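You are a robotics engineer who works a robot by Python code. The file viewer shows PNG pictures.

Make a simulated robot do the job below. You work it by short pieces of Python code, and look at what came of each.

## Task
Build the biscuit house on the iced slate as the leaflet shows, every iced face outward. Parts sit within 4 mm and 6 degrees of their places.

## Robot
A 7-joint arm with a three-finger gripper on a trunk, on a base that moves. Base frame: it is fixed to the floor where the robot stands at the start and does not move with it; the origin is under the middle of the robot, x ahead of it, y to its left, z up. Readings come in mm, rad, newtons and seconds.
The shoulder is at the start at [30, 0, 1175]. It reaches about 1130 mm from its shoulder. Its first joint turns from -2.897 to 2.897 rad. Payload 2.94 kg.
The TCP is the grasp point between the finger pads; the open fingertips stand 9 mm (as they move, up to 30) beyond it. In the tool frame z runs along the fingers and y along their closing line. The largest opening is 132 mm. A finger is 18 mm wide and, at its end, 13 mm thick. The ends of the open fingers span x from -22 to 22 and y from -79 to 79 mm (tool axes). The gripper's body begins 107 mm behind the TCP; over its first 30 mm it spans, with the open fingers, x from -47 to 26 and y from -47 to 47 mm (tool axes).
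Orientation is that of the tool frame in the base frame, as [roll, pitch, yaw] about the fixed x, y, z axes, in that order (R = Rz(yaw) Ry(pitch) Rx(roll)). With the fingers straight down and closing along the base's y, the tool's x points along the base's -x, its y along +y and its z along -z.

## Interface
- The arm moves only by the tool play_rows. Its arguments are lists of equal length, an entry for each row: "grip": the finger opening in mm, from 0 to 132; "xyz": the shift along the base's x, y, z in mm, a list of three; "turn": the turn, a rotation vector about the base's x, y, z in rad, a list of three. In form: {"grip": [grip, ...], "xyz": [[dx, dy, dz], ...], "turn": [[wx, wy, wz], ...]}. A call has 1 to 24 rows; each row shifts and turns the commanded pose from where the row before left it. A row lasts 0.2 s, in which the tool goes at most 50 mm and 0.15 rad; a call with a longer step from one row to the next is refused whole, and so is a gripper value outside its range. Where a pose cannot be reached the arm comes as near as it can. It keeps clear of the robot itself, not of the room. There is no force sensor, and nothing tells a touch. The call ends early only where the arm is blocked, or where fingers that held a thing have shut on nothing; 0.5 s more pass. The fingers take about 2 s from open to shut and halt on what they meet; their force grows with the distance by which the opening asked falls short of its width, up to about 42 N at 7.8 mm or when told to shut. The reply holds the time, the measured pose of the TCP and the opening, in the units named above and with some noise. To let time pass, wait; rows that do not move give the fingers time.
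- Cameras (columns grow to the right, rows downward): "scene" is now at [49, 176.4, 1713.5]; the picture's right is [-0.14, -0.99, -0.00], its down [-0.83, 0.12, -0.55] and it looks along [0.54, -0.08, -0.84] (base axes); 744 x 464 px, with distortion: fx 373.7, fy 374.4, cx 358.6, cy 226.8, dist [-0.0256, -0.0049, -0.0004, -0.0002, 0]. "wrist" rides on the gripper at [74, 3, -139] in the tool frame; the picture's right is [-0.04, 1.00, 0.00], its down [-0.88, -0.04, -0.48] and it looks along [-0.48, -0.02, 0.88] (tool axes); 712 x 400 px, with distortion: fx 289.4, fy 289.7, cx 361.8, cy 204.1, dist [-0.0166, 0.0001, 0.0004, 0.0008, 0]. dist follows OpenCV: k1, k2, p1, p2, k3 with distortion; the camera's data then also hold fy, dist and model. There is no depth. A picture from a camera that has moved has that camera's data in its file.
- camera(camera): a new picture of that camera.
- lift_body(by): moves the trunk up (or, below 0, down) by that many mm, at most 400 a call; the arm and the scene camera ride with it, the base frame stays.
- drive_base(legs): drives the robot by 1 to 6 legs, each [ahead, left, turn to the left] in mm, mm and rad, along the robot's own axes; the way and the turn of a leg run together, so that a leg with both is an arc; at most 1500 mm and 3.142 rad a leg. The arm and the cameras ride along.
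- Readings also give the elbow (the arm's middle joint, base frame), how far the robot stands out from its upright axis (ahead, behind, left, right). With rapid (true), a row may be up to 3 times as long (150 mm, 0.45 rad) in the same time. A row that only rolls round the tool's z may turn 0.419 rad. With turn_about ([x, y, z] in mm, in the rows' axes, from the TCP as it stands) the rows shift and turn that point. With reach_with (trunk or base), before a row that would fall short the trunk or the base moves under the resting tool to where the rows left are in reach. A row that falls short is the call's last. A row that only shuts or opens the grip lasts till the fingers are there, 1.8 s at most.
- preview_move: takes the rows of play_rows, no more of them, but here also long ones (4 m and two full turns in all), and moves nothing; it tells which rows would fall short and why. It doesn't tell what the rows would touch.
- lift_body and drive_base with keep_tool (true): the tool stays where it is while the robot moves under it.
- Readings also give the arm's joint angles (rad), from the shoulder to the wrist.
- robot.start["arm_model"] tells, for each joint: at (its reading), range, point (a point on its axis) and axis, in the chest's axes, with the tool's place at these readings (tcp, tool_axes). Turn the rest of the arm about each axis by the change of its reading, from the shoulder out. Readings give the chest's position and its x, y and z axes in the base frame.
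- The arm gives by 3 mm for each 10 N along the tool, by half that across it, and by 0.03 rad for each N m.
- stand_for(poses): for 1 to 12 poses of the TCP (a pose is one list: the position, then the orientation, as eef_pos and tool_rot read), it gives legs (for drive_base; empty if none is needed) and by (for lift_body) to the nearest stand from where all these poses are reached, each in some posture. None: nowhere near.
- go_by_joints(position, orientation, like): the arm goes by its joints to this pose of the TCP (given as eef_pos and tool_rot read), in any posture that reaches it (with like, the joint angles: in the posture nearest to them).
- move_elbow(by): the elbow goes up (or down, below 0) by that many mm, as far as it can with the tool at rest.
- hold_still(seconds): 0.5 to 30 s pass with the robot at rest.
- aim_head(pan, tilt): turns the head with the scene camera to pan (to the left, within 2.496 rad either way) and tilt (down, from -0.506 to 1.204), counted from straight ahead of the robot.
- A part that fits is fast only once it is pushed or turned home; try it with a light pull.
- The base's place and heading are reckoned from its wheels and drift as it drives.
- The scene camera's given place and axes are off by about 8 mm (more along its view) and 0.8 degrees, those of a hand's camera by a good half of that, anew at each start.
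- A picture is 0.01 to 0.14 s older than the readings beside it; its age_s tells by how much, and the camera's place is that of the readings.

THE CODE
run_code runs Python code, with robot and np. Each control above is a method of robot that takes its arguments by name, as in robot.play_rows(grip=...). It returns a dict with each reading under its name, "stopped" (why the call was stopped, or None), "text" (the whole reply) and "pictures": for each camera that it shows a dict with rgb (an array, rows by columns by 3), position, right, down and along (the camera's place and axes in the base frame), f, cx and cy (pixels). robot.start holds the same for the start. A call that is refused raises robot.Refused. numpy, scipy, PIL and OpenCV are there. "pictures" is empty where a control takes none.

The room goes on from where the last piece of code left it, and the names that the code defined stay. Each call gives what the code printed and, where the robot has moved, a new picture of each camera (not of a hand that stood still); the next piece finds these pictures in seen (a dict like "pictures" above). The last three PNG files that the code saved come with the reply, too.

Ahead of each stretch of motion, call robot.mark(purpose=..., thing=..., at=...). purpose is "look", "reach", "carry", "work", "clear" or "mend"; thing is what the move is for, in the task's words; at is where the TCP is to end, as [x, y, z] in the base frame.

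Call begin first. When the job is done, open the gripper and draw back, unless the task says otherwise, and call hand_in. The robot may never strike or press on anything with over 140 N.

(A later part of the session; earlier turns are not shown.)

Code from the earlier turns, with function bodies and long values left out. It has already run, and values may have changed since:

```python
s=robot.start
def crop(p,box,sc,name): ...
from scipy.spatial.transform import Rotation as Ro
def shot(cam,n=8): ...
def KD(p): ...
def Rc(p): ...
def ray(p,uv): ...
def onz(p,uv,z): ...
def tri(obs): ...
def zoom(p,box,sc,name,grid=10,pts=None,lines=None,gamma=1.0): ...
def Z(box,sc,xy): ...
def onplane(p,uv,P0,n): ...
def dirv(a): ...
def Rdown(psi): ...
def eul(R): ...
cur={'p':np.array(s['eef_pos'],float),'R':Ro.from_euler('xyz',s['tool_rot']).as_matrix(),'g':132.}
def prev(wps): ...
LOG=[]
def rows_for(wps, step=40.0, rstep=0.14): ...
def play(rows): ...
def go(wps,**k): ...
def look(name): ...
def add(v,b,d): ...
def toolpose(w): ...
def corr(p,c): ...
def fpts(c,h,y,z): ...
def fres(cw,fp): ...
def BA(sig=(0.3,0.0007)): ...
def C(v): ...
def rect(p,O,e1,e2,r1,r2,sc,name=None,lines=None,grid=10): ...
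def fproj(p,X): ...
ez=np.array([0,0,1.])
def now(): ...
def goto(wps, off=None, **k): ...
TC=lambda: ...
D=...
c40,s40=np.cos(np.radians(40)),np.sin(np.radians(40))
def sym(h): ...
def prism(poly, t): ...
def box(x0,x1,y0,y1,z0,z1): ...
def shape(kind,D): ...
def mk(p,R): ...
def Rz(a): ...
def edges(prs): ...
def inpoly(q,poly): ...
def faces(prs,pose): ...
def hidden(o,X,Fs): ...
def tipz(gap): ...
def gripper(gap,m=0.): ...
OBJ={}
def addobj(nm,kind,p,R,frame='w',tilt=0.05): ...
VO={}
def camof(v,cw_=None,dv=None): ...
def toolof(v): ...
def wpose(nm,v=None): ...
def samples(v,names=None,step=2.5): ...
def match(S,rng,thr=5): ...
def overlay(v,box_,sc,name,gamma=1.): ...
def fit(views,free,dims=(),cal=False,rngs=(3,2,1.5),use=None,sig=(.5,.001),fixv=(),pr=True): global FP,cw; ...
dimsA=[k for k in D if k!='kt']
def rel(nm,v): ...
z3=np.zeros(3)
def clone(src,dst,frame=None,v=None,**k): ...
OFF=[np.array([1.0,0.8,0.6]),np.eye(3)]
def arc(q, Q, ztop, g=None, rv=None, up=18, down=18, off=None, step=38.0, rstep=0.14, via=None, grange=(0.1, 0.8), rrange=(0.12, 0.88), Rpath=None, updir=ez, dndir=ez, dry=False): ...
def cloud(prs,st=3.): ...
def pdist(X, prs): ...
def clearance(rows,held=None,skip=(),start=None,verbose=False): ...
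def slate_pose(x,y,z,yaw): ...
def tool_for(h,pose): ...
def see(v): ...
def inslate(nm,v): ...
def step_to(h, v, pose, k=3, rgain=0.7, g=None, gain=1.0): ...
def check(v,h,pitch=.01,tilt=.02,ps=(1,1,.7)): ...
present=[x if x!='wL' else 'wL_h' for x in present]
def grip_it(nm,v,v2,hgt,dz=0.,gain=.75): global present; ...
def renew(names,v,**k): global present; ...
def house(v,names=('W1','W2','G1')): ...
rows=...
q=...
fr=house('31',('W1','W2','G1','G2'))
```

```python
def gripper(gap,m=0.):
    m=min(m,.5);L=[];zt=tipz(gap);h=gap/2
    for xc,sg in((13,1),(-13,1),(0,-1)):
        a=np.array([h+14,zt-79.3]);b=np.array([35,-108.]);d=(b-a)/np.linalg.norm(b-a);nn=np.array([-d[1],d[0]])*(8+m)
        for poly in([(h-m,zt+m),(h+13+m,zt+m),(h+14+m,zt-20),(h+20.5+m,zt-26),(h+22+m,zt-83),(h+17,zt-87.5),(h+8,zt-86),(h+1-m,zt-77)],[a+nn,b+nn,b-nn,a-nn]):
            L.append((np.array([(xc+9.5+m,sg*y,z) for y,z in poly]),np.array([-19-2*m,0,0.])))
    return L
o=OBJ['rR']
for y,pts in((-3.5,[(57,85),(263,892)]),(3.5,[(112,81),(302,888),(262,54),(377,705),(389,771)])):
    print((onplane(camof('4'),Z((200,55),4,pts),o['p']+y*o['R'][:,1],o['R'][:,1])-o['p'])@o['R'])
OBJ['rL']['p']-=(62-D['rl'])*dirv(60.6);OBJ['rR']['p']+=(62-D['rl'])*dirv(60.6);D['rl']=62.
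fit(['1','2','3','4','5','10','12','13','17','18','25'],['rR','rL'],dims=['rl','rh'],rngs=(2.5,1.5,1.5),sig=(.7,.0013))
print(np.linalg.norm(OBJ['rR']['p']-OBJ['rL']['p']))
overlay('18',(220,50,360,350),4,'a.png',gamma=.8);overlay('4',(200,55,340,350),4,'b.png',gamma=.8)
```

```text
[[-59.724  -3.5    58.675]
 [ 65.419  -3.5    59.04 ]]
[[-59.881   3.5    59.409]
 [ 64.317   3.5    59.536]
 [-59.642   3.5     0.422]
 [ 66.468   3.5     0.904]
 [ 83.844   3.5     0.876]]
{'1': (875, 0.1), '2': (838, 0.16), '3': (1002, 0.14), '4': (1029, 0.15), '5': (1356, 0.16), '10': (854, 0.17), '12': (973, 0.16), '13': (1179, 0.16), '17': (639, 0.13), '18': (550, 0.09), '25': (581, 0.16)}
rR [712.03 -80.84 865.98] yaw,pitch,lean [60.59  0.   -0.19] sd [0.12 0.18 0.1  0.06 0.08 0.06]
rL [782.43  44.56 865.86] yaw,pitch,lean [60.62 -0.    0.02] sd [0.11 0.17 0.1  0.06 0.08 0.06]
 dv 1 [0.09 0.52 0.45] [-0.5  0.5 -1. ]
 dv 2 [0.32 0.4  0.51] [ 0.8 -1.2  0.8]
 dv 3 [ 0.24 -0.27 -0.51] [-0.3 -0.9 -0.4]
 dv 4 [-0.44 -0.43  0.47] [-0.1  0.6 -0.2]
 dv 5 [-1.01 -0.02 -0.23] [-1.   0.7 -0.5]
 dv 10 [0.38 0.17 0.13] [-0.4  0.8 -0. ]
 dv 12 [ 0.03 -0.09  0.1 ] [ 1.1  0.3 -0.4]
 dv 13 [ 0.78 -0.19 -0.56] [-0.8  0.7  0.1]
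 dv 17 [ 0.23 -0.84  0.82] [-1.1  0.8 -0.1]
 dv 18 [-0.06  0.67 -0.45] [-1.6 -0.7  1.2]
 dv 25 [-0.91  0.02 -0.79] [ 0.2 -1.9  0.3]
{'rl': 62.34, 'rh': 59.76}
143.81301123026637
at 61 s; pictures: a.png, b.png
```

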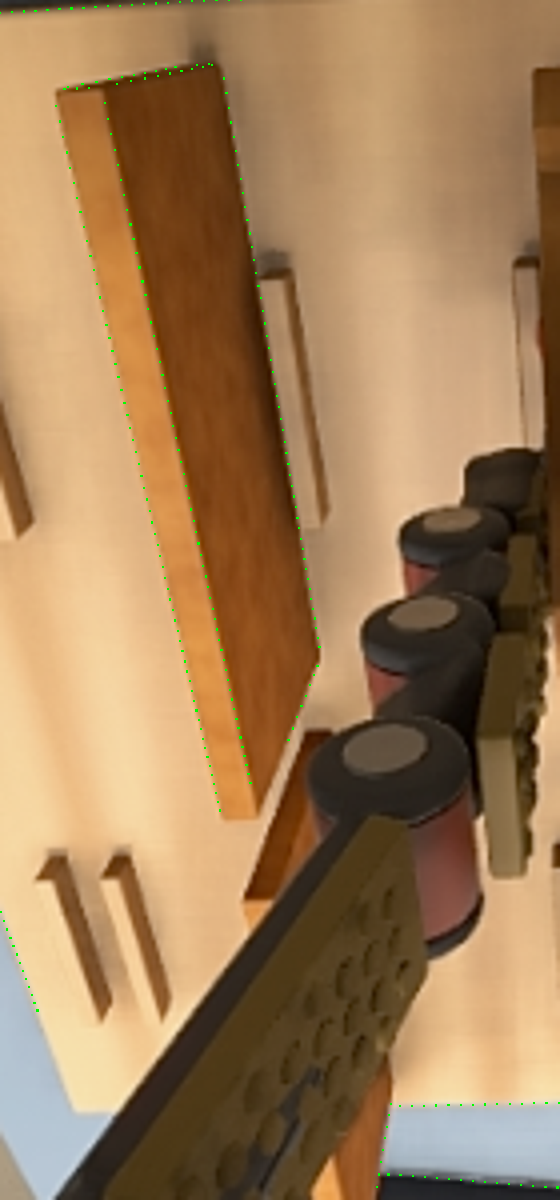

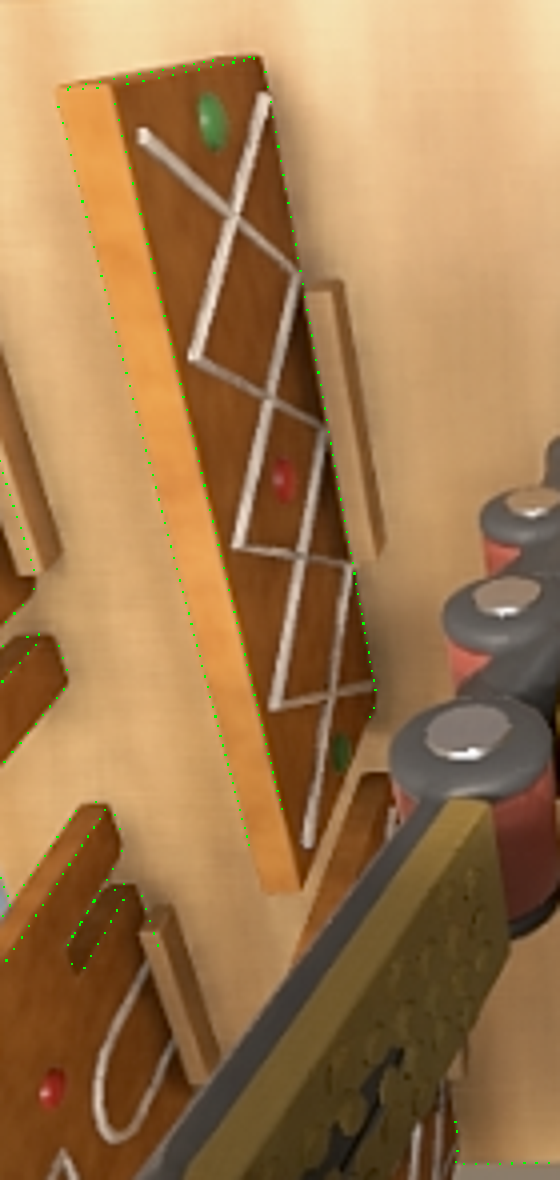

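```python
al=np.radians(50)
def roof_grasp(nm,back=0.,side=0.,hgt=33.,d=11.):
    o=OBJ[nm];ux,ny,uz=o['R'].T;zt_=-ny*np.sin(al)-uz*np.cos(al);R=np.c_[np.cross(ux,zt_),ux,zt_]
    return o['p']+hgt*uz-zt_*(12.6-d+back)+side*ux,R
def roof_pose(side,lift=0.,upslope=0.,yc=1.25,xc=0.):
    # side +1: left slope (icing toward slate +y)
    o=OBJ['slate'];zs=np.array([0,-side*c40,s40]);yn=np.array([0,side*s40,c40]);R=np.c_[np.cross(yn,zs),yn,zs]
    N=np.array([xc,yc+side*D['gn'],D['ga']-D['gn']*s40/c40])
    return o['p']+o['R']@(N+yn*(3.5+lift)+zs*upslope),o['R']@R
def pv(rows,k=2): return robot.preview_move(grip=[float(a[0]) for a in rows[::k]],xyz=[np.sum([a[1] for a in rows[i:i+k]],0).tolist() for i in range(0,len(rows),k)],turn=[np.sum([a[2] for a in rows[i:i+k]],0).tolist() for i in range(0,len(rows),k)])['text']
OFF[0]=np.array([0.,3.5,0.5])
tp,tR=roof_grasp('rL',back=42,side=1);print(tp,tR)
rows=arc(tp,tR,1025,g=132,up=42,down=15,rrange=(.16,.85),grange=(.14,.7),dndir=-tR[:,2]*.5+ez*.6);clearance(rows);print(pv(rows))
gp,gR_=roof_grasp('rL',side=1)
clearance([(132,(gp-tp)/4,z3)]*4,start=(tp,tR,132))
print(prev([(tp,tR),(gp,tR),(gp+[0,0,100],tR),((625,-295,1000),Rdown(232)),((625,-295,950),Rdown(232)),((625,-295,1000),Rdown(232)),roof_grasp('rR',42),roof_grasp('rR'),((655,-254,1000),Rdown(52)),((655,-254,950),Rdown(52))]))
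```

```text
[753.837  61.811 926.898] [[-0.56   0.491  0.667]
 [ 0.316  0.871 -0.376]
 [-0.766  0.    -0.643]]
18 rows; clearances {('hand', 'W1@31'): (12.5, 0), ('hand', 'W2@31'): (13.7, 0), ('hand', 'G2@31'): (11.3, 0), ('hand', 'rR'): (17.2, 17), ('hand', 'rL'): (15.2, 17), ('hand', 'rack'): (38.1, 17)}
every row is in reach
4 rows; clearances {('hand', 'rack'): (11.1, 3), ('hand', 'rR'): (2.5, 3), ('hand', 'rL'): (2.7, 3)}
would fall short: row 9, 10 (row 9: joint 3, 5 at its end (1 is at the shoulder); short by 38.0 mm and 0.367 rad; another posture of the arm reaches the last pose; with reach_with the robot looks for a place from which the rows are in reach)
at 61 s; pictures: scene, wrist
```

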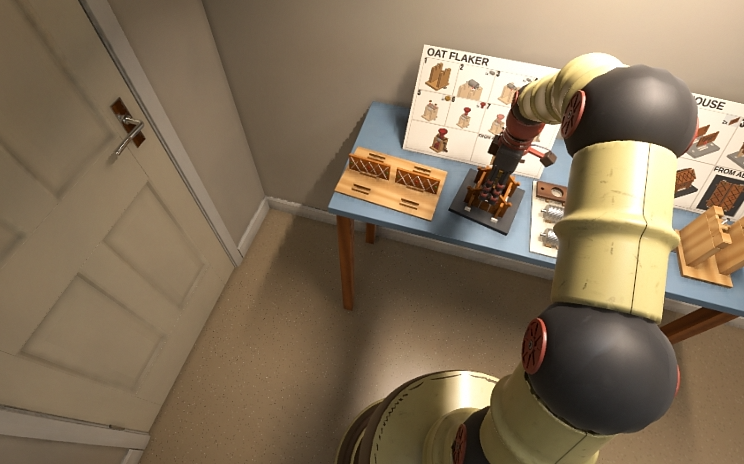

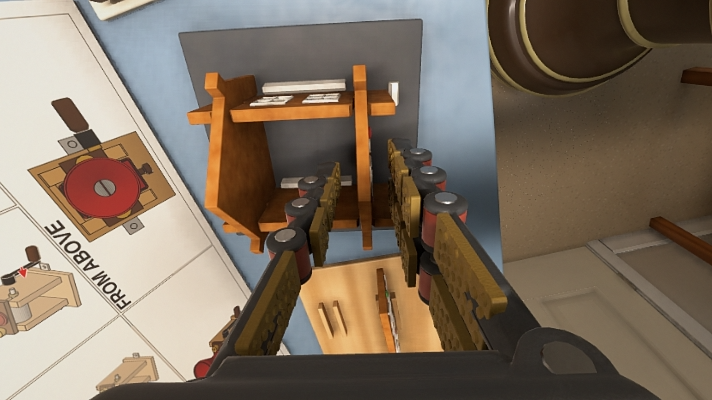

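```python
AM={k:np.array(v,float) for k,v in s['arm_model'].items()}
def FK(q):
    p=AM['tcp'].copy();R=AM['tool_axes'].T.copy()
    for i in range(6,-1,-1):
        a=AM['axis'][i]/np.linalg.norm(AM['axis'][i]);Q=Ro.from_rotvec(a*(q[i]-AM['at'][i])).as_matrix();p=AM['point'][i]+Q@(p-AM['point'][i]);R=Q@R
    return p+[5,-1,1171],R
def simj(rows,q=None,start=None,show=True):
    q=np.array(LOG[-1][0]['joint angles'] if q is None else q,float);p,R=start or (cur['p'],cur['R']);T=[]
    for g,dx,rv in rows:
        for j in range(3):
            p=p+dx/3;R=Ro.from_rotvec(np.array(rv)/3).as_matrix()@R
            for it in range(3):
                def er(q): a,A=FK(q);return np.r_[(p-a)/300,Ro.from_matrix(R@A.T).as_rotvec()]
                e=er(q);J=np.array([(e-er(q+1e-4*d))/1e-4 for d in np.eye(7)]).T;q=q+J.T@np.linalg.solve(J@J.T+1e-5*np.eye(6),e)
        T.append(q.copy())
    T=np.array(T)
    if show: print('j5',T[:,4].round(2),'\nj6',T[:,5].round(2),'\nj7',T[:,6].round(2),'\nend',q.round(2))
    return q
q1=simj(rows+[(132,(gp-tp)/4,z3)]*4)
save=dict(cur)
for nm in('rL','rR'):
  for side in(1,-1):
    g_,G_=roof_grasp(nm);cur.update(p=g_,R=G_)
    q0=simj([(0,(g_-gp)/4,z3)]*4,q=q1,start=(gp,G_),show=False)
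    o=OBJ[nm];hp,hR=G_.T@(o['p']-g_),G_.T@o['R'];P_,Q_=roof_pose(side);R_=Q_@hR.T;p_=P_-R_@hp+[0,0,14]
    print(nm,side,p_);rr=arc(p_,R_,1030,up=30,down=10,rrange=(.1,.7));simj(rr,q=q0)
cur.update(save)
```

```text
j5 [ 0.01  0.01  0.01  0.05  0.09  0.12  0.13  0.09 -0.02 -0.28 -0.62 -0.85
 -1.   -1.11 -1.22 -1.27 -1.3  -1.31 -1.32 -1.33 -1.34 -1.34] 
j6 [0.9  0.94 0.97 0.89 0.79 0.68 0.57 0.46 0.35 0.28 0.28 0.36 0.46 0.56
 0.64 0.62 0.61 0.6  0.59 0.58 0.58 0.57] 
j7 [-1.33 -1.33 -1.29 -1.19 -1.07 -0.95 -0.79 -0.6  -0.33  0.1   0.59  0.97
  1.27  1.53  1.75  1.8   1.83  1.85  1.85  1.85  1.85  1.85] 
end [-0.24  0.17  1.59  0.53 -1.34  0.57  1.85]
rL 1 [ 655.68  -252.889  967.818]
j5 [-1.32 -1.28 -1.16 -1.02 -0.89 -0.78 -0.69 -0.61 -0.53 -0.45 -0.37 -0.29
 -0.22 -0.14 -0.07 -0.    0.    0.    0.    0.    0.  ] 
j6 [0.58 0.58 0.63 0.7  0.77 0.84 0.89 0.92 0.96 1.   1.03 1.07 1.11 1.14
 1.18 1.21 1.21 1.2  1.17 1.13 1.11] 
j7 [1.83 1.78 1.74 1.72 1.71 1.71 1.73 1.75 1.78 1.81 1.83 1.86 1.89 1.92
 1.95 1.99 1.94 1.88 1.85 1.84 1.84] 
end [0.39 0.27 1.15 0.61 0.   1.11 1.84]
rL -1 [ 624.063 -293.391  967.818]
j5 [-1.32 -1.29 -1.2  -1.06 -0.88 -0.66 -0.42 -0.18 -0.03  0.05  0.08  0.08
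  0.06  0.02  0.    0.    0.    0.    0.    0.  ] 
j6 [0.58 0.58 0.55 0.49 0.43 0.38 0.36 0.4  0.48 0.58 0.68 0.79 0.89 0.98
 1.03 1.03 1.02 0.98 0.95 0.93] 
j7 [ 1.83  1.79  1.64  1.38  1.07  0.73  0.34 -0.04 -0.34 -0.57 -0.74 -0.89
 -1.02 -1.14 -1.23 -1.28 -1.33 -1.37 -1.37 -1.37] 
end [ 0.47  0.43  0.63  1.16  0.    0.93 -1.37]
rR 1 [ 655.68  -252.889  967.818]
j5 [-1.52 -1.45 -1.28 -1.11 -0.96 -0.82 -0.69 -0.59 -0.49 -0.4  -0.32 -0.24
 -0.16 -0.09 -0.02  0.    0.    0.    0.  ] 
j6 [0.42 0.42 0.48 0.54 0.6  0.67 0.75 0.81 0.87 0.92 0.97 1.02 1.07 1.12
 1.17 1.18 1.14 1.11 1.09] 
j7 [1.89 1.84 1.8  1.77 1.74 1.73 1.72 1.72 1.73 1.75 1.78 1.8  1.84 1.87
 1.91 1.89 1.85 1.84 1.84] 
end [0.39 0.28 1.09 0.68 0.   1.09 1.84]
rR -1 [ 624.063 -293.391  967.818]
j5 [-1.52 -1.47 -1.38 -1.26 -1.1  -0.83 -0.16  0.1   0.16  0.16  0.13  0.09
  0.04  0.    0.    0.    0.    0.  ] 
j6 [0.42 0.42 0.33 0.25 0.18 0.12 0.15 0.27 0.39 0.52 0.63 0.75 0.86 0.94
 0.94 0.9  0.86 0.84] 
j7 [ 1.89  1.84  1.63  1.39  1.11  0.71 -0.11 -0.52 -0.73 -0.87 -0.99 -1.09
 -1.19 -1.27 -1.33 -1.37 -1.37 -1.37] 
end [ 0.47  0.79 -0.14  1.65  0.    0.84 -1.37]
at 61 s; pictures: none, as the robot has not moved
```

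```python
def arc2(q,Q,ztop,yr,tr,g=None,up=18,down=18,step=38.,rstep=.14,via=None,grange=(.1,.8),updir=ez,dndir=ez):
    # as arc, but the turn about the vertical (range yr) and the tilt about the closing line (range tr) run on their own stretches
    q=np.array(q,float)-OFF[0];p,R,g0=cur['p'],cur['R'],cur['g'];g=g0 if g is None else g
    yaw=np.arctan2(Q[1,1],Q[0,1])-np.arctan2(R[1,1],R[0,1]);yaw=(yaw+np.pi)%(2*np.pi)-np.pi
    loc=Ro.from_matrix((Rz(np.degrees(yaw))@R).T@Q).as_rotvec()
    a=p+updir*max(0,ztop-p[2])/updir[2];b=q+dndir*max(0,ztop-q[2])/dndir[2]
    pts=[p,a]+[np.array(x,float) for x in(via or [])]+[b,q];pts=[x for i,x in enumerate(pts) if i==0 or np.linalg.norm(x-pts[i-1])>1e-3]
    path=[pts[0]]
    for i in range(1,len(pts)-1):
        l0=np.linalg.norm(pts[i]-pts[i-1]);l1=np.linalg.norm(pts[i+1]-pts[i])
        r0=min(60,max(0,l0-up) if i==1 else l0/2);r1=min(60,max(0,l1-down) if i==len(pts)-2 else l1/2)
        A=pts[i]+(pts[i-1]-pts[i])*r0/l0;B=pts[i]+(pts[i+1]-pts[i])*r1/l1
        path+=[(1-t)**2*A+2*t*(1-t)*pts[i]+t*t*B for t in np.linspace(0,1,12)]
    path=np.array(path+[pts[-1]]);L=np.r_[0,np.cumsum(np.linalg.norm(np.diff(path,axis=0),axis=1))]
    ss=np.linspace(0,1,400);pos=lambda s_:np.array([np.interp(s_*L[-1],L,path[:,i]) for i in range(3)]).T
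    fr=lambda s_,r:np.clip((s_-r[0])/(r[1]-r[0]),0,1)
    rot=lambda s_:(Ro.from_rotvec(np.outer(fr(s_,yr),ez*yaw))*Ro.from_matrix(R)*Ro.from_rotvec(np.outer(fr(s_,tr),loc)))
    Rs=rot(ss);dth=(Rs[1:]*Rs[:-1].inv()).magnitude();sm=(ss[1:]+ss[:-1])/2*L[-1]
    vel=np.minimum(step,10+.6*np.minimum(sm,L[-1]-sm))
    c=np.r_[0,np.cumsum(np.maximum(np.diff(ss)*L[-1]/vel,dth/rstep))];k=int(np.ceil(c[-1]));sk=np.interp(np.linspace(0,c[-1],k+1),c,ss)
    X=pos(sk);Rk=rot(sk);G=g0+(g-g0)*fr(sk,grange)
    return [(G[i+1],X[i+1]-X[i],(Rk[i+1]*Rk[i].inv()).as_rotvec()) for i in range(k)]
rows=arc2(tp,tR,1022,(.12,.65),(.4,.92),g=132,up=42,down=12,grange=(.14,.7),dndir=np.array([-.55,-.1,.8]));clearance(rows);simj(rows);t_=pv(rows);print(t_)
if t_.startswith('every'):
    robot.mark(purpose='reach',thing='first roof panel',at=gp.tolist())
    r=play(rows+[(132,z3,z3)])
    see('32');fit(['32'],[],rngs=(5,3,2,1.5),sig=(1,.002));overlay('32',(150,60,600,350),3,'a.png',gamma=.8)
    q,Q=rel('rL','32');print(q+Q@[0,0,33],Q)
```

```text
19 rows; clearances {('hand', 'W1@31'): (12.5, 0), ('hand', 'W2@31'): (13.7, 0), ('hand', 'G2@31'): (11.3, 0), ('hand', 'rR'): (17.2, 18), ('hand', 'rL'): (15.2, 18), ('hand', 'rack'): (38.1, 18)}
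j5 [ 0.01  0.01  0.01  0.01  0.01  0.01  0.01  0.01  0.03  0.02 -0.03 -0.13
 -0.31 -0.54 -0.86 -1.18 -1.45 -1.47 -1.48] 
j6 [0.9  0.94 0.96 0.96 0.96 0.96 0.96 0.95 0.86 0.76 0.66 0.58 0.54 0.52
 0.5  0.53 0.58 0.58 0.58] 
j7 [-1.33 -1.33 -1.23 -1.06 -0.88 -0.71 -0.53 -0.36 -0.23 -0.07  0.12  0.38
  0.7   1.05  1.41  1.75  2.01  2.03  2.04] 
end [-0.28  0.12  1.38  0.9  -1.48  0.58  2.04]
every row is in reach
t 66.0 eef [755.0, 60.5, 924.9] cmd [753.837  58.311 926.398] rot err [-0.001  0.002  0.001] gap 131.9 j [-0.284, 0.115, 1.365, 0.913, -1.492, 0.581, 2.058] chest [6.3, 2.5, 1173.0]
off [ 1.805  2.977 -2.027] [-2.814  1.488  1.978]
{'32': (934, 0.32)}
 dv 32 [-0.57  1.14 -0.53] [-10.1   2.7   0.6]
[-1.861 -0.35  40.874] [[-0.003  0.65  -0.76 ]
 [ 1.    -0.    -0.004]
 [-0.003 -0.76  -0.65 ]]
at 66 s; pictures: scene, wrist, a.png
```

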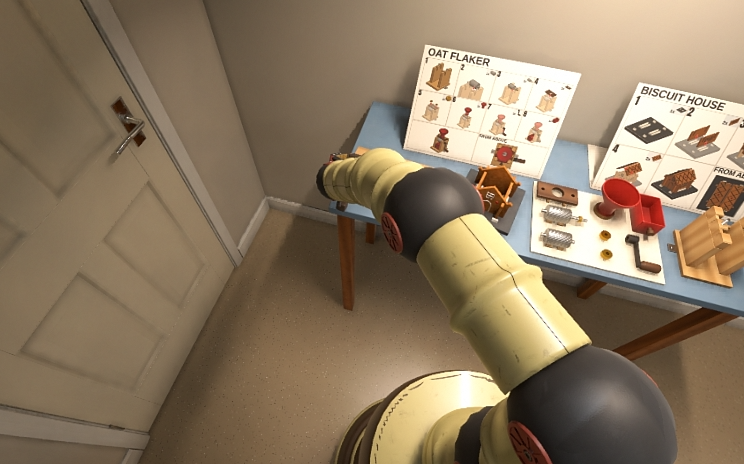

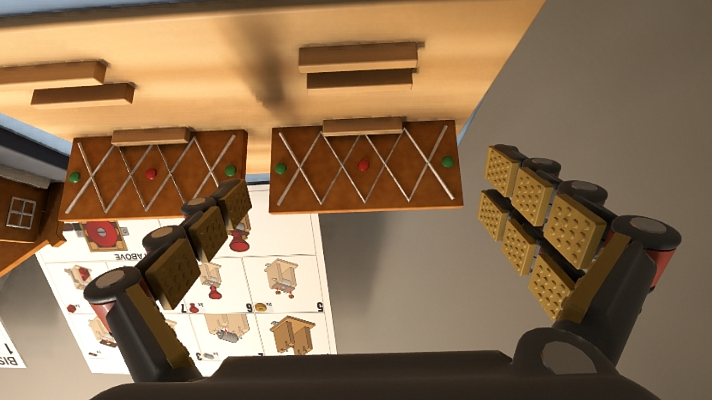

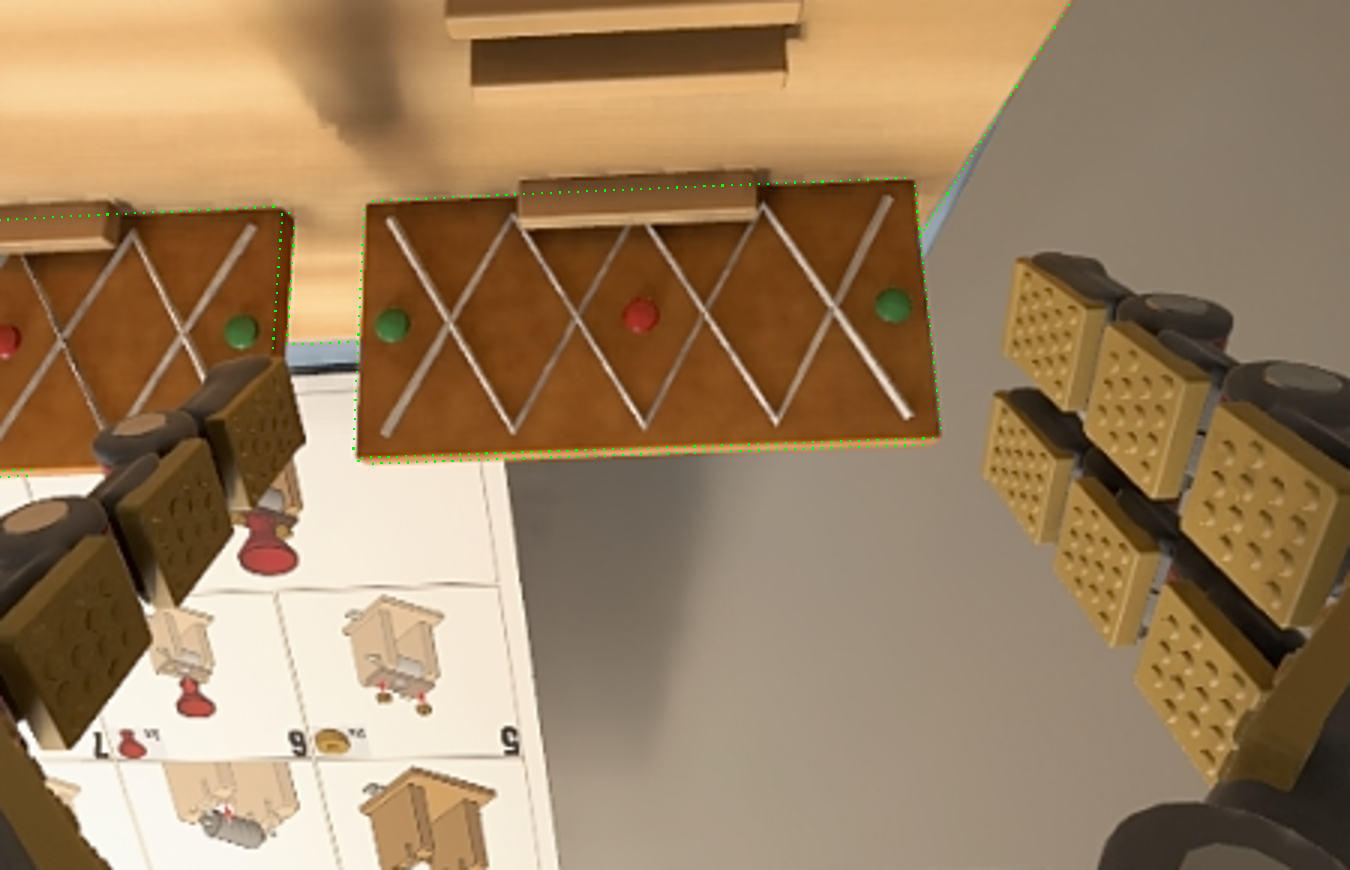

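```python
fit(['0','1','2','3','5','10','12','13','17','25','27','32'],['slate','rack','rR','rL','gR','gL','wR','wL','W1','wR_h','wL_h','wL_h13','gR_h27','W1@27','W2@27','G1@27'],dims=dimsA,cal=True,rngs=(2.5,1.5,1.5),sig=(.7,.0013),use=['slate'])
q,Q=rel('rL','32');print(q+Q@[0,0,33],Q);q,Q=rel('rR','32');print(q+Q@[D['rl'],0,33])
overlay('32',(0,60,560,350),3,'a.png',gamma=.8)
```

```text
{'0': (316, 0.13), '1': (872, 0.1), '2': (831, 0.16), '3': (994, 0.15), '5': (1359, 0.16), '10': (840, 0.18), '12': (966, 0.16), '13': (1196, 0.15), '17': (644, 0.12), '25': (580, 0.16), '27': (706, 0.11), '32': (843, 0.2)}
slate [ 639.14 -274.1   871.39] yaw,pitch,lean [-37.94   0.     0.  ] sd [0.27 0.28 0.37 0.01 0.01 0.09]
rack [746.92 -18.16 865.62] yaw,pitch,lean [60.69 -0.   -0.  ] sd [0.25 0.25 0.37 0.01 0.01 0.08]
rR [712.01 -80.7  866.28] yaw,pitch,lean [60.66 -0.   -0.17] sd [0.24 0.24 0.38 0.06 0.09 0.1 ]
rL [782.49  44.86 866.3 ] yaw,pitch,lean [60.67 -0.   -0.08] sd [0.27 0.3  0.38 0.07 0.1  0.11]
gR [ 768.58 -112.8   866.02] yaw,pitch,lean [60.66 -0.   -0.27] sd [0.25 0.23 0.38 0.06 0.1  0.1 ]
gL [839.08  12.75 865.81] yaw,pitch,lean [60.63  0.01 -0.1 ] sd [0.3  0.29 0.38 0.08 0.1  0.11]
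wR [654.86 -49.13 865.64] yaw,pitch,lean [60.72 -0.   -0.  ] sd [0.3  0.28 0.39 0.18 0.31 0.16]
wL [725.65  76.61 865.58] yaw,pitch,lean [60.66 -0.    0.02] sd [0.35 0.35 0.39 0.22 0.38 0.15]
W1 [ 663.49 -243.46  871.42] yaw,pitch,lean [-37.93  -0.     0.68] sd [0.32 0.31 0.39 0.34 0.26 0.18]
wR_h [-1.09 -0.25 67.54] yaw,pitch,lean [-180.     -0.14  179.74] sd [0.3  0.35 0.37 0.59 0.27 0.14]
wL_h [ 2.57 -0.39 65.65] yaw,pitch,lean [   0.03    0.52 -179.46] sd [0.37 0.34 0.41 0.56 0.29 0.15]
wL_h13 [ 2.7  -0.49 65.59] yaw,pitch,lean [   0.03    0.45 -179.44] sd [0.46 0.34 0.47 0.58 0.61 0.15]
gR_h27 [ 0.65 -0.45 90.49] yaw,pitch,lean [179.95  -0.22 179.64] sd [0.44 0.35 0.5  0.46 0.6  0.18]
W1@27 [ 662.92 -243.13  871.39] yaw,pitch,lean [-37.63  -0.     0.75] sd [0.76 0.78 0.4  1.19 0.92 0.84]
W2@27 [ 616.24 -303.58  871.38] yaw,pitch,lean [142.64  -0.    -0.36] sd [0.4  0.4  0.4  0.42 0.32 0.21]
G1@27 [ 671.75 -297.91  871.4 ] yaw,pitch,lean [-128.03    0.      0.15] sd [0.33 0.33 0.4  0.18 0.22 0.23]
 dv 0 [-0.24  0.15 -0.29] [ 0.9  0.  -1. ]
 dv 1 [-0.    0.51  0.62] [ 0.1  0.3 -0.8]
 dv 2 [0.38 0.53 0.59] [ 1.2 -1.5  0.9]
 dv 3 [ 0.31 -0.25 -0.39] [ 0.2 -1.3 -0.2]
 dv 5 [-0.94 -0.1   0.1 ] [-0.5  0.8 -0. ]
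 dv 10 [ 0.25 -0.08  0.37] [ 0.5  0.8 -0.4]
 dv 12 [-0.09 -0.25  0.34] [ 1.9  0.3 -0.2]
 dv 13 [ 0.77 -0.26 -0.2 ] [-0.2  0.5  0.5]
 dv 17 [ 0.09 -0.7   0.88] [-1.3  0.8  0.3]
 dv 25 [-0.9   0.08 -0.56] [ 0.8 -2.   0.8]
 dv 27 [-0.09  1.48 -0.87] [0.4 0.2 0.4]
 dv 32 [-0.64  0.19 -0.6 ] [-3.9  2.1 -0.4]
{'t': 6.77, 'wl': 59.86, 'wh': 61.07, 'ws': 39.99, 'sw': 4.54, 'sc': 6.26, 'sd': 30.12, 'gw': 55.94, 'gs': 37.96, 'ga': 98.08, 'gn': 48.74, 'ge': 8.98, 'gf': 9.44, 'gsd': 31.51, 'rl': 62.11, 'rh': 59.72, 'sl': 84.91, 'sb': 84.86, 'st': 12.52, 'ih': 7.58, 'il': 29.64, 'ii': 4.14, 'io': 10.73, 'pi': 60.69, 'po': 68.33, 'pw': 7.92, 'kl': 144.76, 'kw': 94.48}
cw [0.109 4.07  1.651] [-4.038  6.17  -1.52 ] [ 12.924   8.845  66.095   8.037  67.232 -15.905  20.206  29.797] sd [0.126 0.236 0.423 0.1   0.127 0.128]
[-1.859 -0.124 40.513] [[-0.002  0.647 -0.762]
 [ 1.    -0.001 -0.003]
 [-0.003 -0.762 -0.647]]
[ -1.73  -82.005  40.772]
at 66 s; pictures: a.png
```

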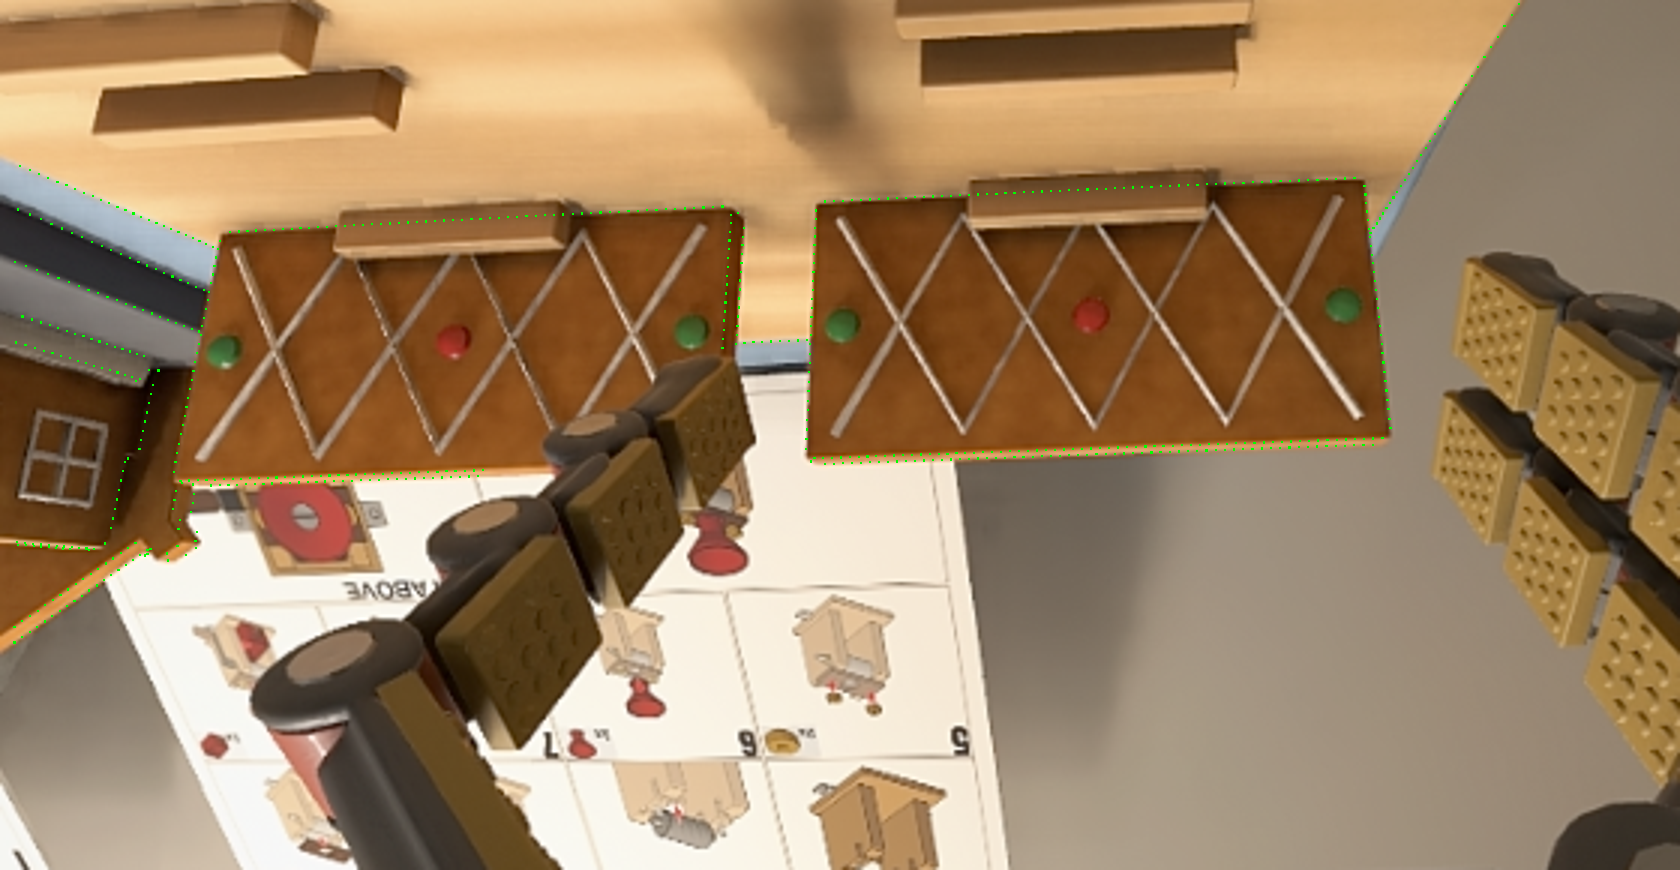

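```python
def advance(nm,v,target,k,gain=.7):
    q,Q=rel(nm,v);c=q+Q@[0,0,33];p,R=toolof(v);d=(c-target)*[gain,gain,1]
    return [(cur['g'],R@np.r_[d[:2]*(i==0),d[2]/k],z3) for i in range(k)]
r=play(advance('rL','32',np.array([0,-.6,23]),2))
see('33');fit(['33'],[],sig=(1,.002));q,Q=rel('rL','33');c=q+Q@[0,0,33];print(c)
if abs(c[1]+.6)<2:
    r=play(advance('rL','33',np.array([0,-.6,1.6]),4))
    see('34');fit(['34'],[],sig=(1,.002));q,Q=rel('rL','34');c=q+Q@[0,0,33];print(c,Q)
    overlay('34',(150,100,600,350),3,'a.png',gamma=.8)
```

```text
t 66.9 eef [766.3, 53.8, 914.8] cmd [766.366  51.602 916.076] rot err [-0.002  0.003  0.003] gap 131.9 j [-0.269, 0.161, 1.354, 0.876, -1.501, 0.571, 2.053] chest [6.7, 2.6, 1173.0]
off [ 0.616  1.786 -0.143] [-1.088  2.257  1.54 ]
{'33': (546, 0.22)}
 dv 33 [ 0.79 -1.03 -0.25] [-3.6  1.1  1.8]
[-0.241 -0.464 23.685]
t 68.1 eef [781.8, 44.1, 901.3] cmd [781.163  43.336 901.916] rot err [-0.003  0.003 -0.   ] gap 131.9 j [-0.248, 0.225, 1.34, 0.826, -1.513, 0.557, 2.051] chest [6.0, 2.9, 1174.3]
off [ 1.399  2.617 -1.819] [-1.93   1.52   2.244]
{'34': (347, 0.19)}
 dv 34 [ 0.28  0.31 -0.75] [-2.7  1.3  0.4]
[-0.121 -1.085  1.46 ] [[-0.002  0.647 -0.763]
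 [ 1.     0.    -0.003]
 [-0.002 -0.763 -0.647]]
at 68 s; pictures: scene, wrist, a.png
```

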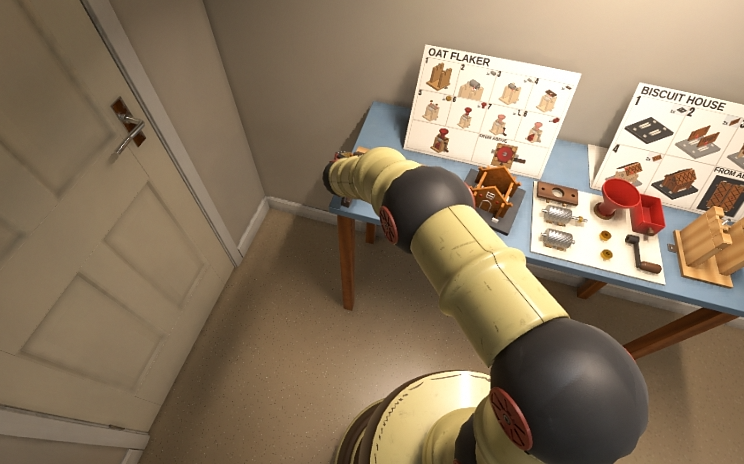

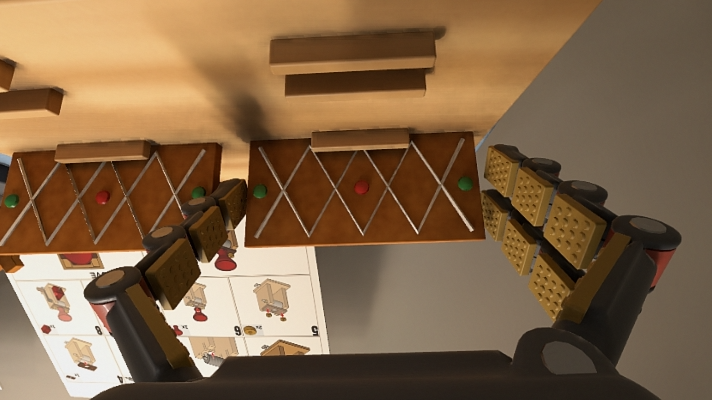

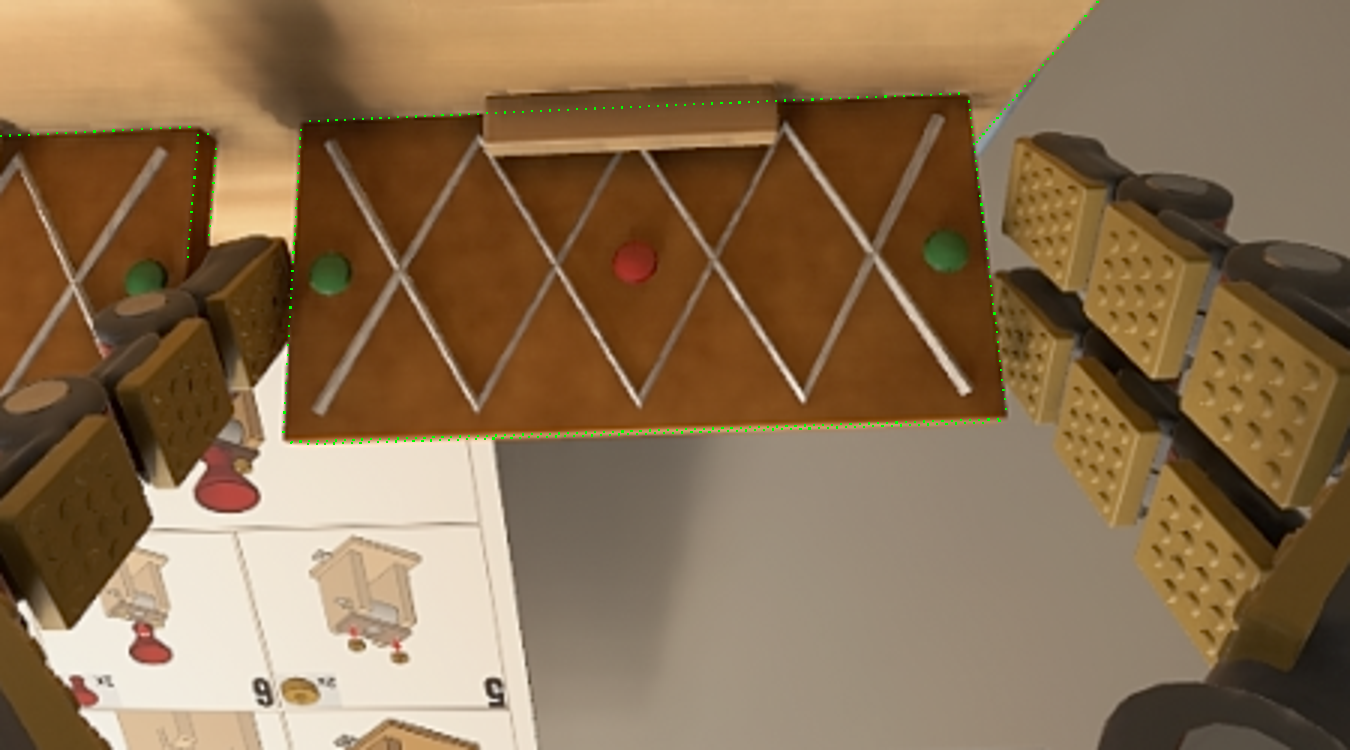

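```python
r=play([(120,z3,z3),(120,z3,z3)])
def held(nm,v):
    global present
    VO[v].remove(nm);fit([v],[],sig=(1,.002));VO[v].append(nm)
    clone(nm,nm+'_h','t',v,ps=[2,2,2],pitch=.02,tilt=.02);print('expected',OBJ[nm+'_h']['p'])
    present=[x if x!=nm else nm+'_h' for x in present];VO[v]=list(present)
    fit([v],[nm+'_h'],sig=(1,.002));o=OBJ[nm+'_h'];print(o['p']+o['R']@[0,0,33],o['R'])
see('35');held('rL','35');overlay('35',(150,100,600,350),3,'a.png',gamma=.8)
OFF[0]=np.array([0.3,2.,0.5])
tp,tR=tool_for('rL_h',roof_pose(1,lift=0,upslope=1.5));tp=tp+[0,0,18];print(tp,tR)
rows=arc2(tp,tR,1030,(.18,.8),(.12,.6),up=50,down=10);clearance(rows,'rL_h');simj(rows);print(pv(rows))
```

```text
t 69.5 eef [781.6, 44.3, 901.7] cmd [781.163  43.336 901.916] rot err [-0.004  0.004  0.002] gap 124.5 j [-0.25, 0.229, 1.339, 0.826, -1.51, 0.559, 2.047] chest [5.7, 2.2, 1174.2]
off [ 1.168  2.858 -1.4  ] [-3.238  2.145  2.125]
{'35': (239, 0.18)}
 dv 35 [ 0.09 -0.26 -1.4 ] [ 0.9 -0.3  0.5]
expected [24.943 -1.102 23.762]
{'35': (316, 0.16)}
rL_h [24.89  0.2  23.36] yaw,pitch,lean [  90.18   -0.02 -130.16] sd [0.11 0.15 0.26 0.83 0.86 0.3 ]
 dv 35 [ 0.14 -0.08 -1.33] [-0.6 -0.   0.8]
[-0.333  0.131  2.075] [[-0.003  0.645 -0.764]
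 [ 1.     0.002 -0.002]
 [ 0.    -0.764 -0.645]]
[ 655.104 -253.4    973.509] [[ 0.612  0.791  0.002]
 [ 0.791 -0.612  0.002]
 [ 0.003  0.    -1.   ]]
21 rows; clearances {('hand', 'rack'): (14.0, 0), ('hand', 'rR'): (1.3, 0), ('held', 'rack'): (7.0, 0), ('held', 'rR'): (19.8, 2), ('hand', 'G1@31'): (16.3, 20), ('hand', 'G2@31'): (15.7, 20), ('held', 'G1@31'): (14.1, 20), ('held', 'G2@31'): (14.0, 20), ('held', 'W1@31'): (16.9, 20), ('hand', 'W1@31'): (25.8, 20)}
j5 [-1.49 -1.45 -1.27 -1.   -0.82 -0.68 -0.57 -0.47 -0.38 -0.29 -0.2  -0.12
 -0.03  0.    0.    0.    0.    0.    0.    0.    0.  ] 
j6 [0.56 0.56 0.54 0.59 0.69 0.78 0.86 0.93 0.98 1.03 1.06 1.09 1.1  1.1
 1.09 1.08 1.08 1.07 1.04 1.   0.98] 
j7 [2.02 1.98 1.79 1.59 1.5  1.45 1.43 1.42 1.42 1.43 1.45 1.47 1.49 1.56
 1.66 1.77 1.87 1.89 1.85 1.84 1.84] 
end [0.39 0.39 0.75 1.02 0.   0.98 1.84]
every row is in reach
at 70 s; pictures: scene, wrist, a.png
```

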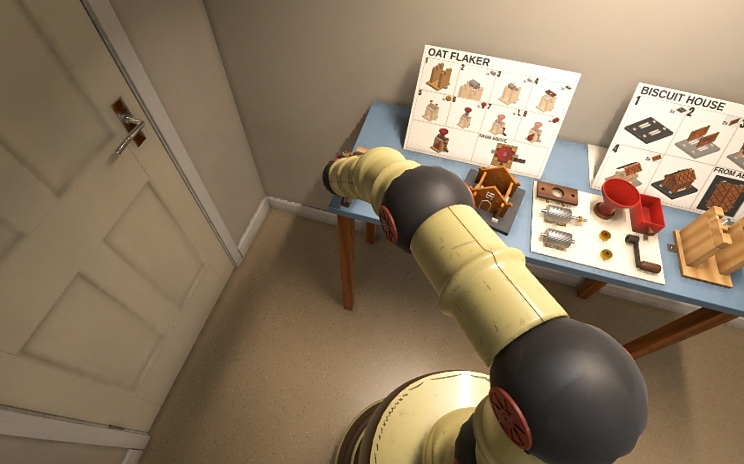

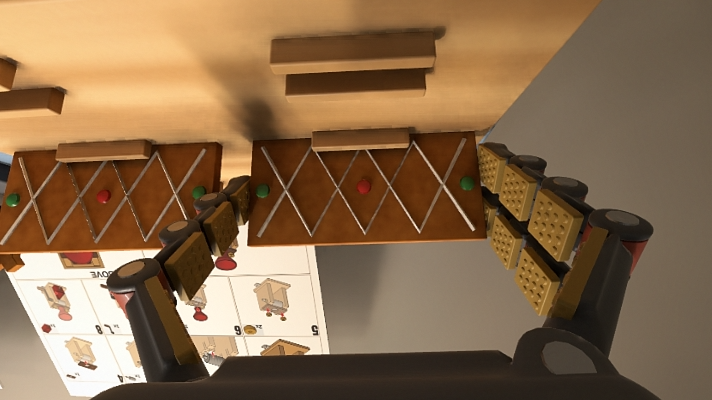

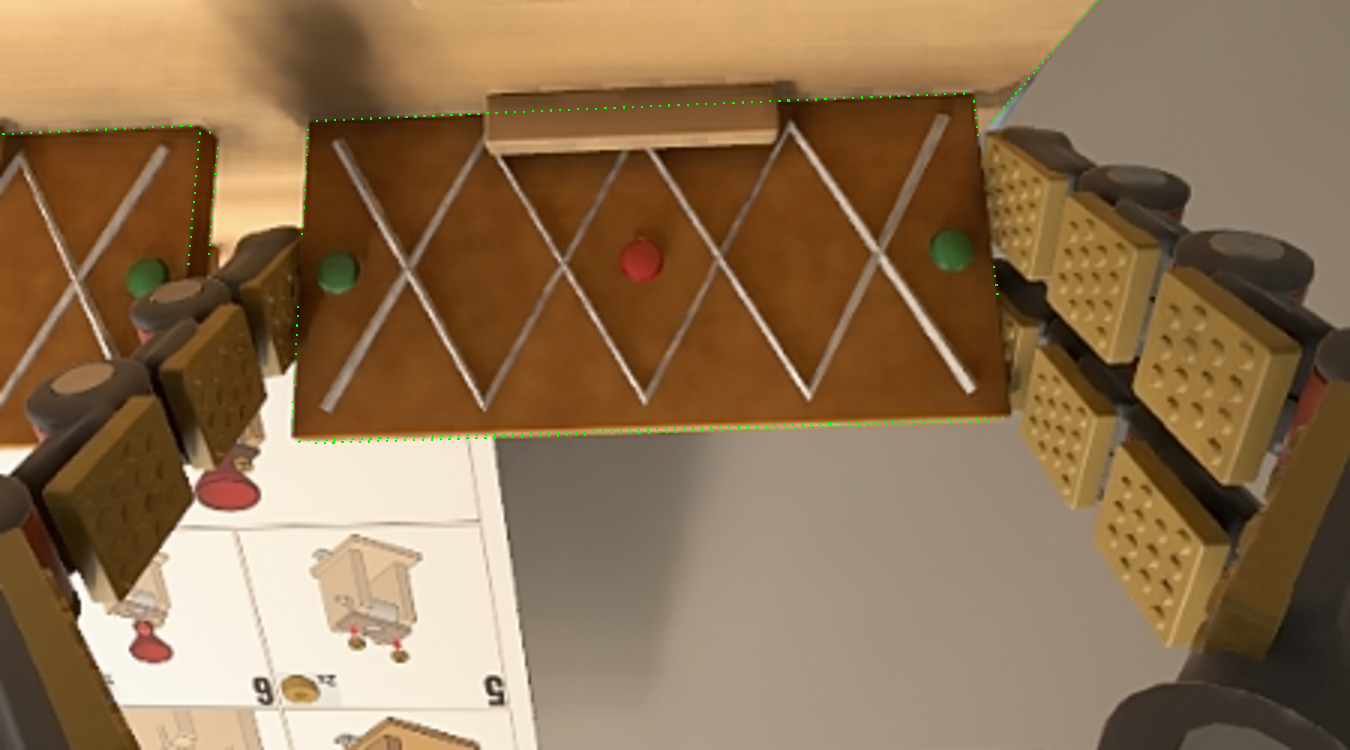

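```python
tp=tp-[0,0,4]
rows=arc2(tp,tR,1028,(.18,.8),(.12,.6),up=50,down=10,updir=ez+.09*dirv(60.6));clearance(rows,'rL_h')
robot.mark(purpose='carry',thing='first roof panel',at=(tp-[0,0,14]).tolist())
r=play(rows+[(120,z3,z3)])
def roofrel(nm,v,side,yc=1.25):
    P_,Q_=roof_pose(side,yc=yc);p,R=wpose(nm,v);o=OBJ['slate']
    d=Q_.T@(p-P_);print(nm,'along,lift,upslope',d.round(2),'rot deg',np.degrees(Ro.from_matrix(Q_.T@R).as_rotvec()).round(2),'centre in slate',(o['R'].T@(p+R@[0,0,30]-P_-Q_@[0,0,30])).round(2));return d
def checkr(v,h,side):
    clone(h,h+v,v=v,ps=[1,1,1],pitch=.02,tilt=.03);VO[v]=[x if x!=h else h+v for x in present]
    fit([v],[h+v],sig=(1,.002));return roofrel(h+v,v,side)
see('36');checkr('36','rL_h',1);overlay('36',(200,30,540,330),4,'a.png',gamma=.8)
```

```text
21 rows; clearances {('hand', 'rack'): (14.0, 0), ('hand', 'rR'): (1.7, 0), ('held', 'rack'): (7.0, 0), ('held', 'rR'): (20.2, 0), ('hand', 'G1@31'): (16.2, 20), ('hand', 'G2@31'): (15.7, 20), ('held', 'G1@31'): (10.8, 20), ('held', 'G2@31'): (10.9, 20), ('held', 'W1@31'): (13.4, 20), ('hand', 'W1@31'): (21.8, 20)}
t 75.0 eef [656.7, -254.0, 969.2] cmd [ 654.804 -255.4    969.009] rot err [-0.     0.003  0.006] gap 124.5 j [0.387, 0.393, 0.738, 1.037, 0.002, 0.969, 1.838] chest [6.1, -0.1, 1173.1]
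off [ 1.909  2.101 -0.989] [-1.944  2.523  2.905]
{'36': (472, 0.22)}
rL_h36 [24.85  0.14 23.29] yaw,pitch,lean [  90.06    0.25 -130.11] sd [0.11 0.13 0.26 0.77 0.76 0.31]
 dv 36 [ 1.06 -0.17 -0.86] [ 2.8  0.3 -1.1]
rL_h36 along,lift,upslope [ 2.1  10.85  9.26] rot deg [-0.28  0.02  0.32] centre in slate [ 2.12 -0.03 14.38]
at 75 s; pictures: scene, wrist, a.png
```

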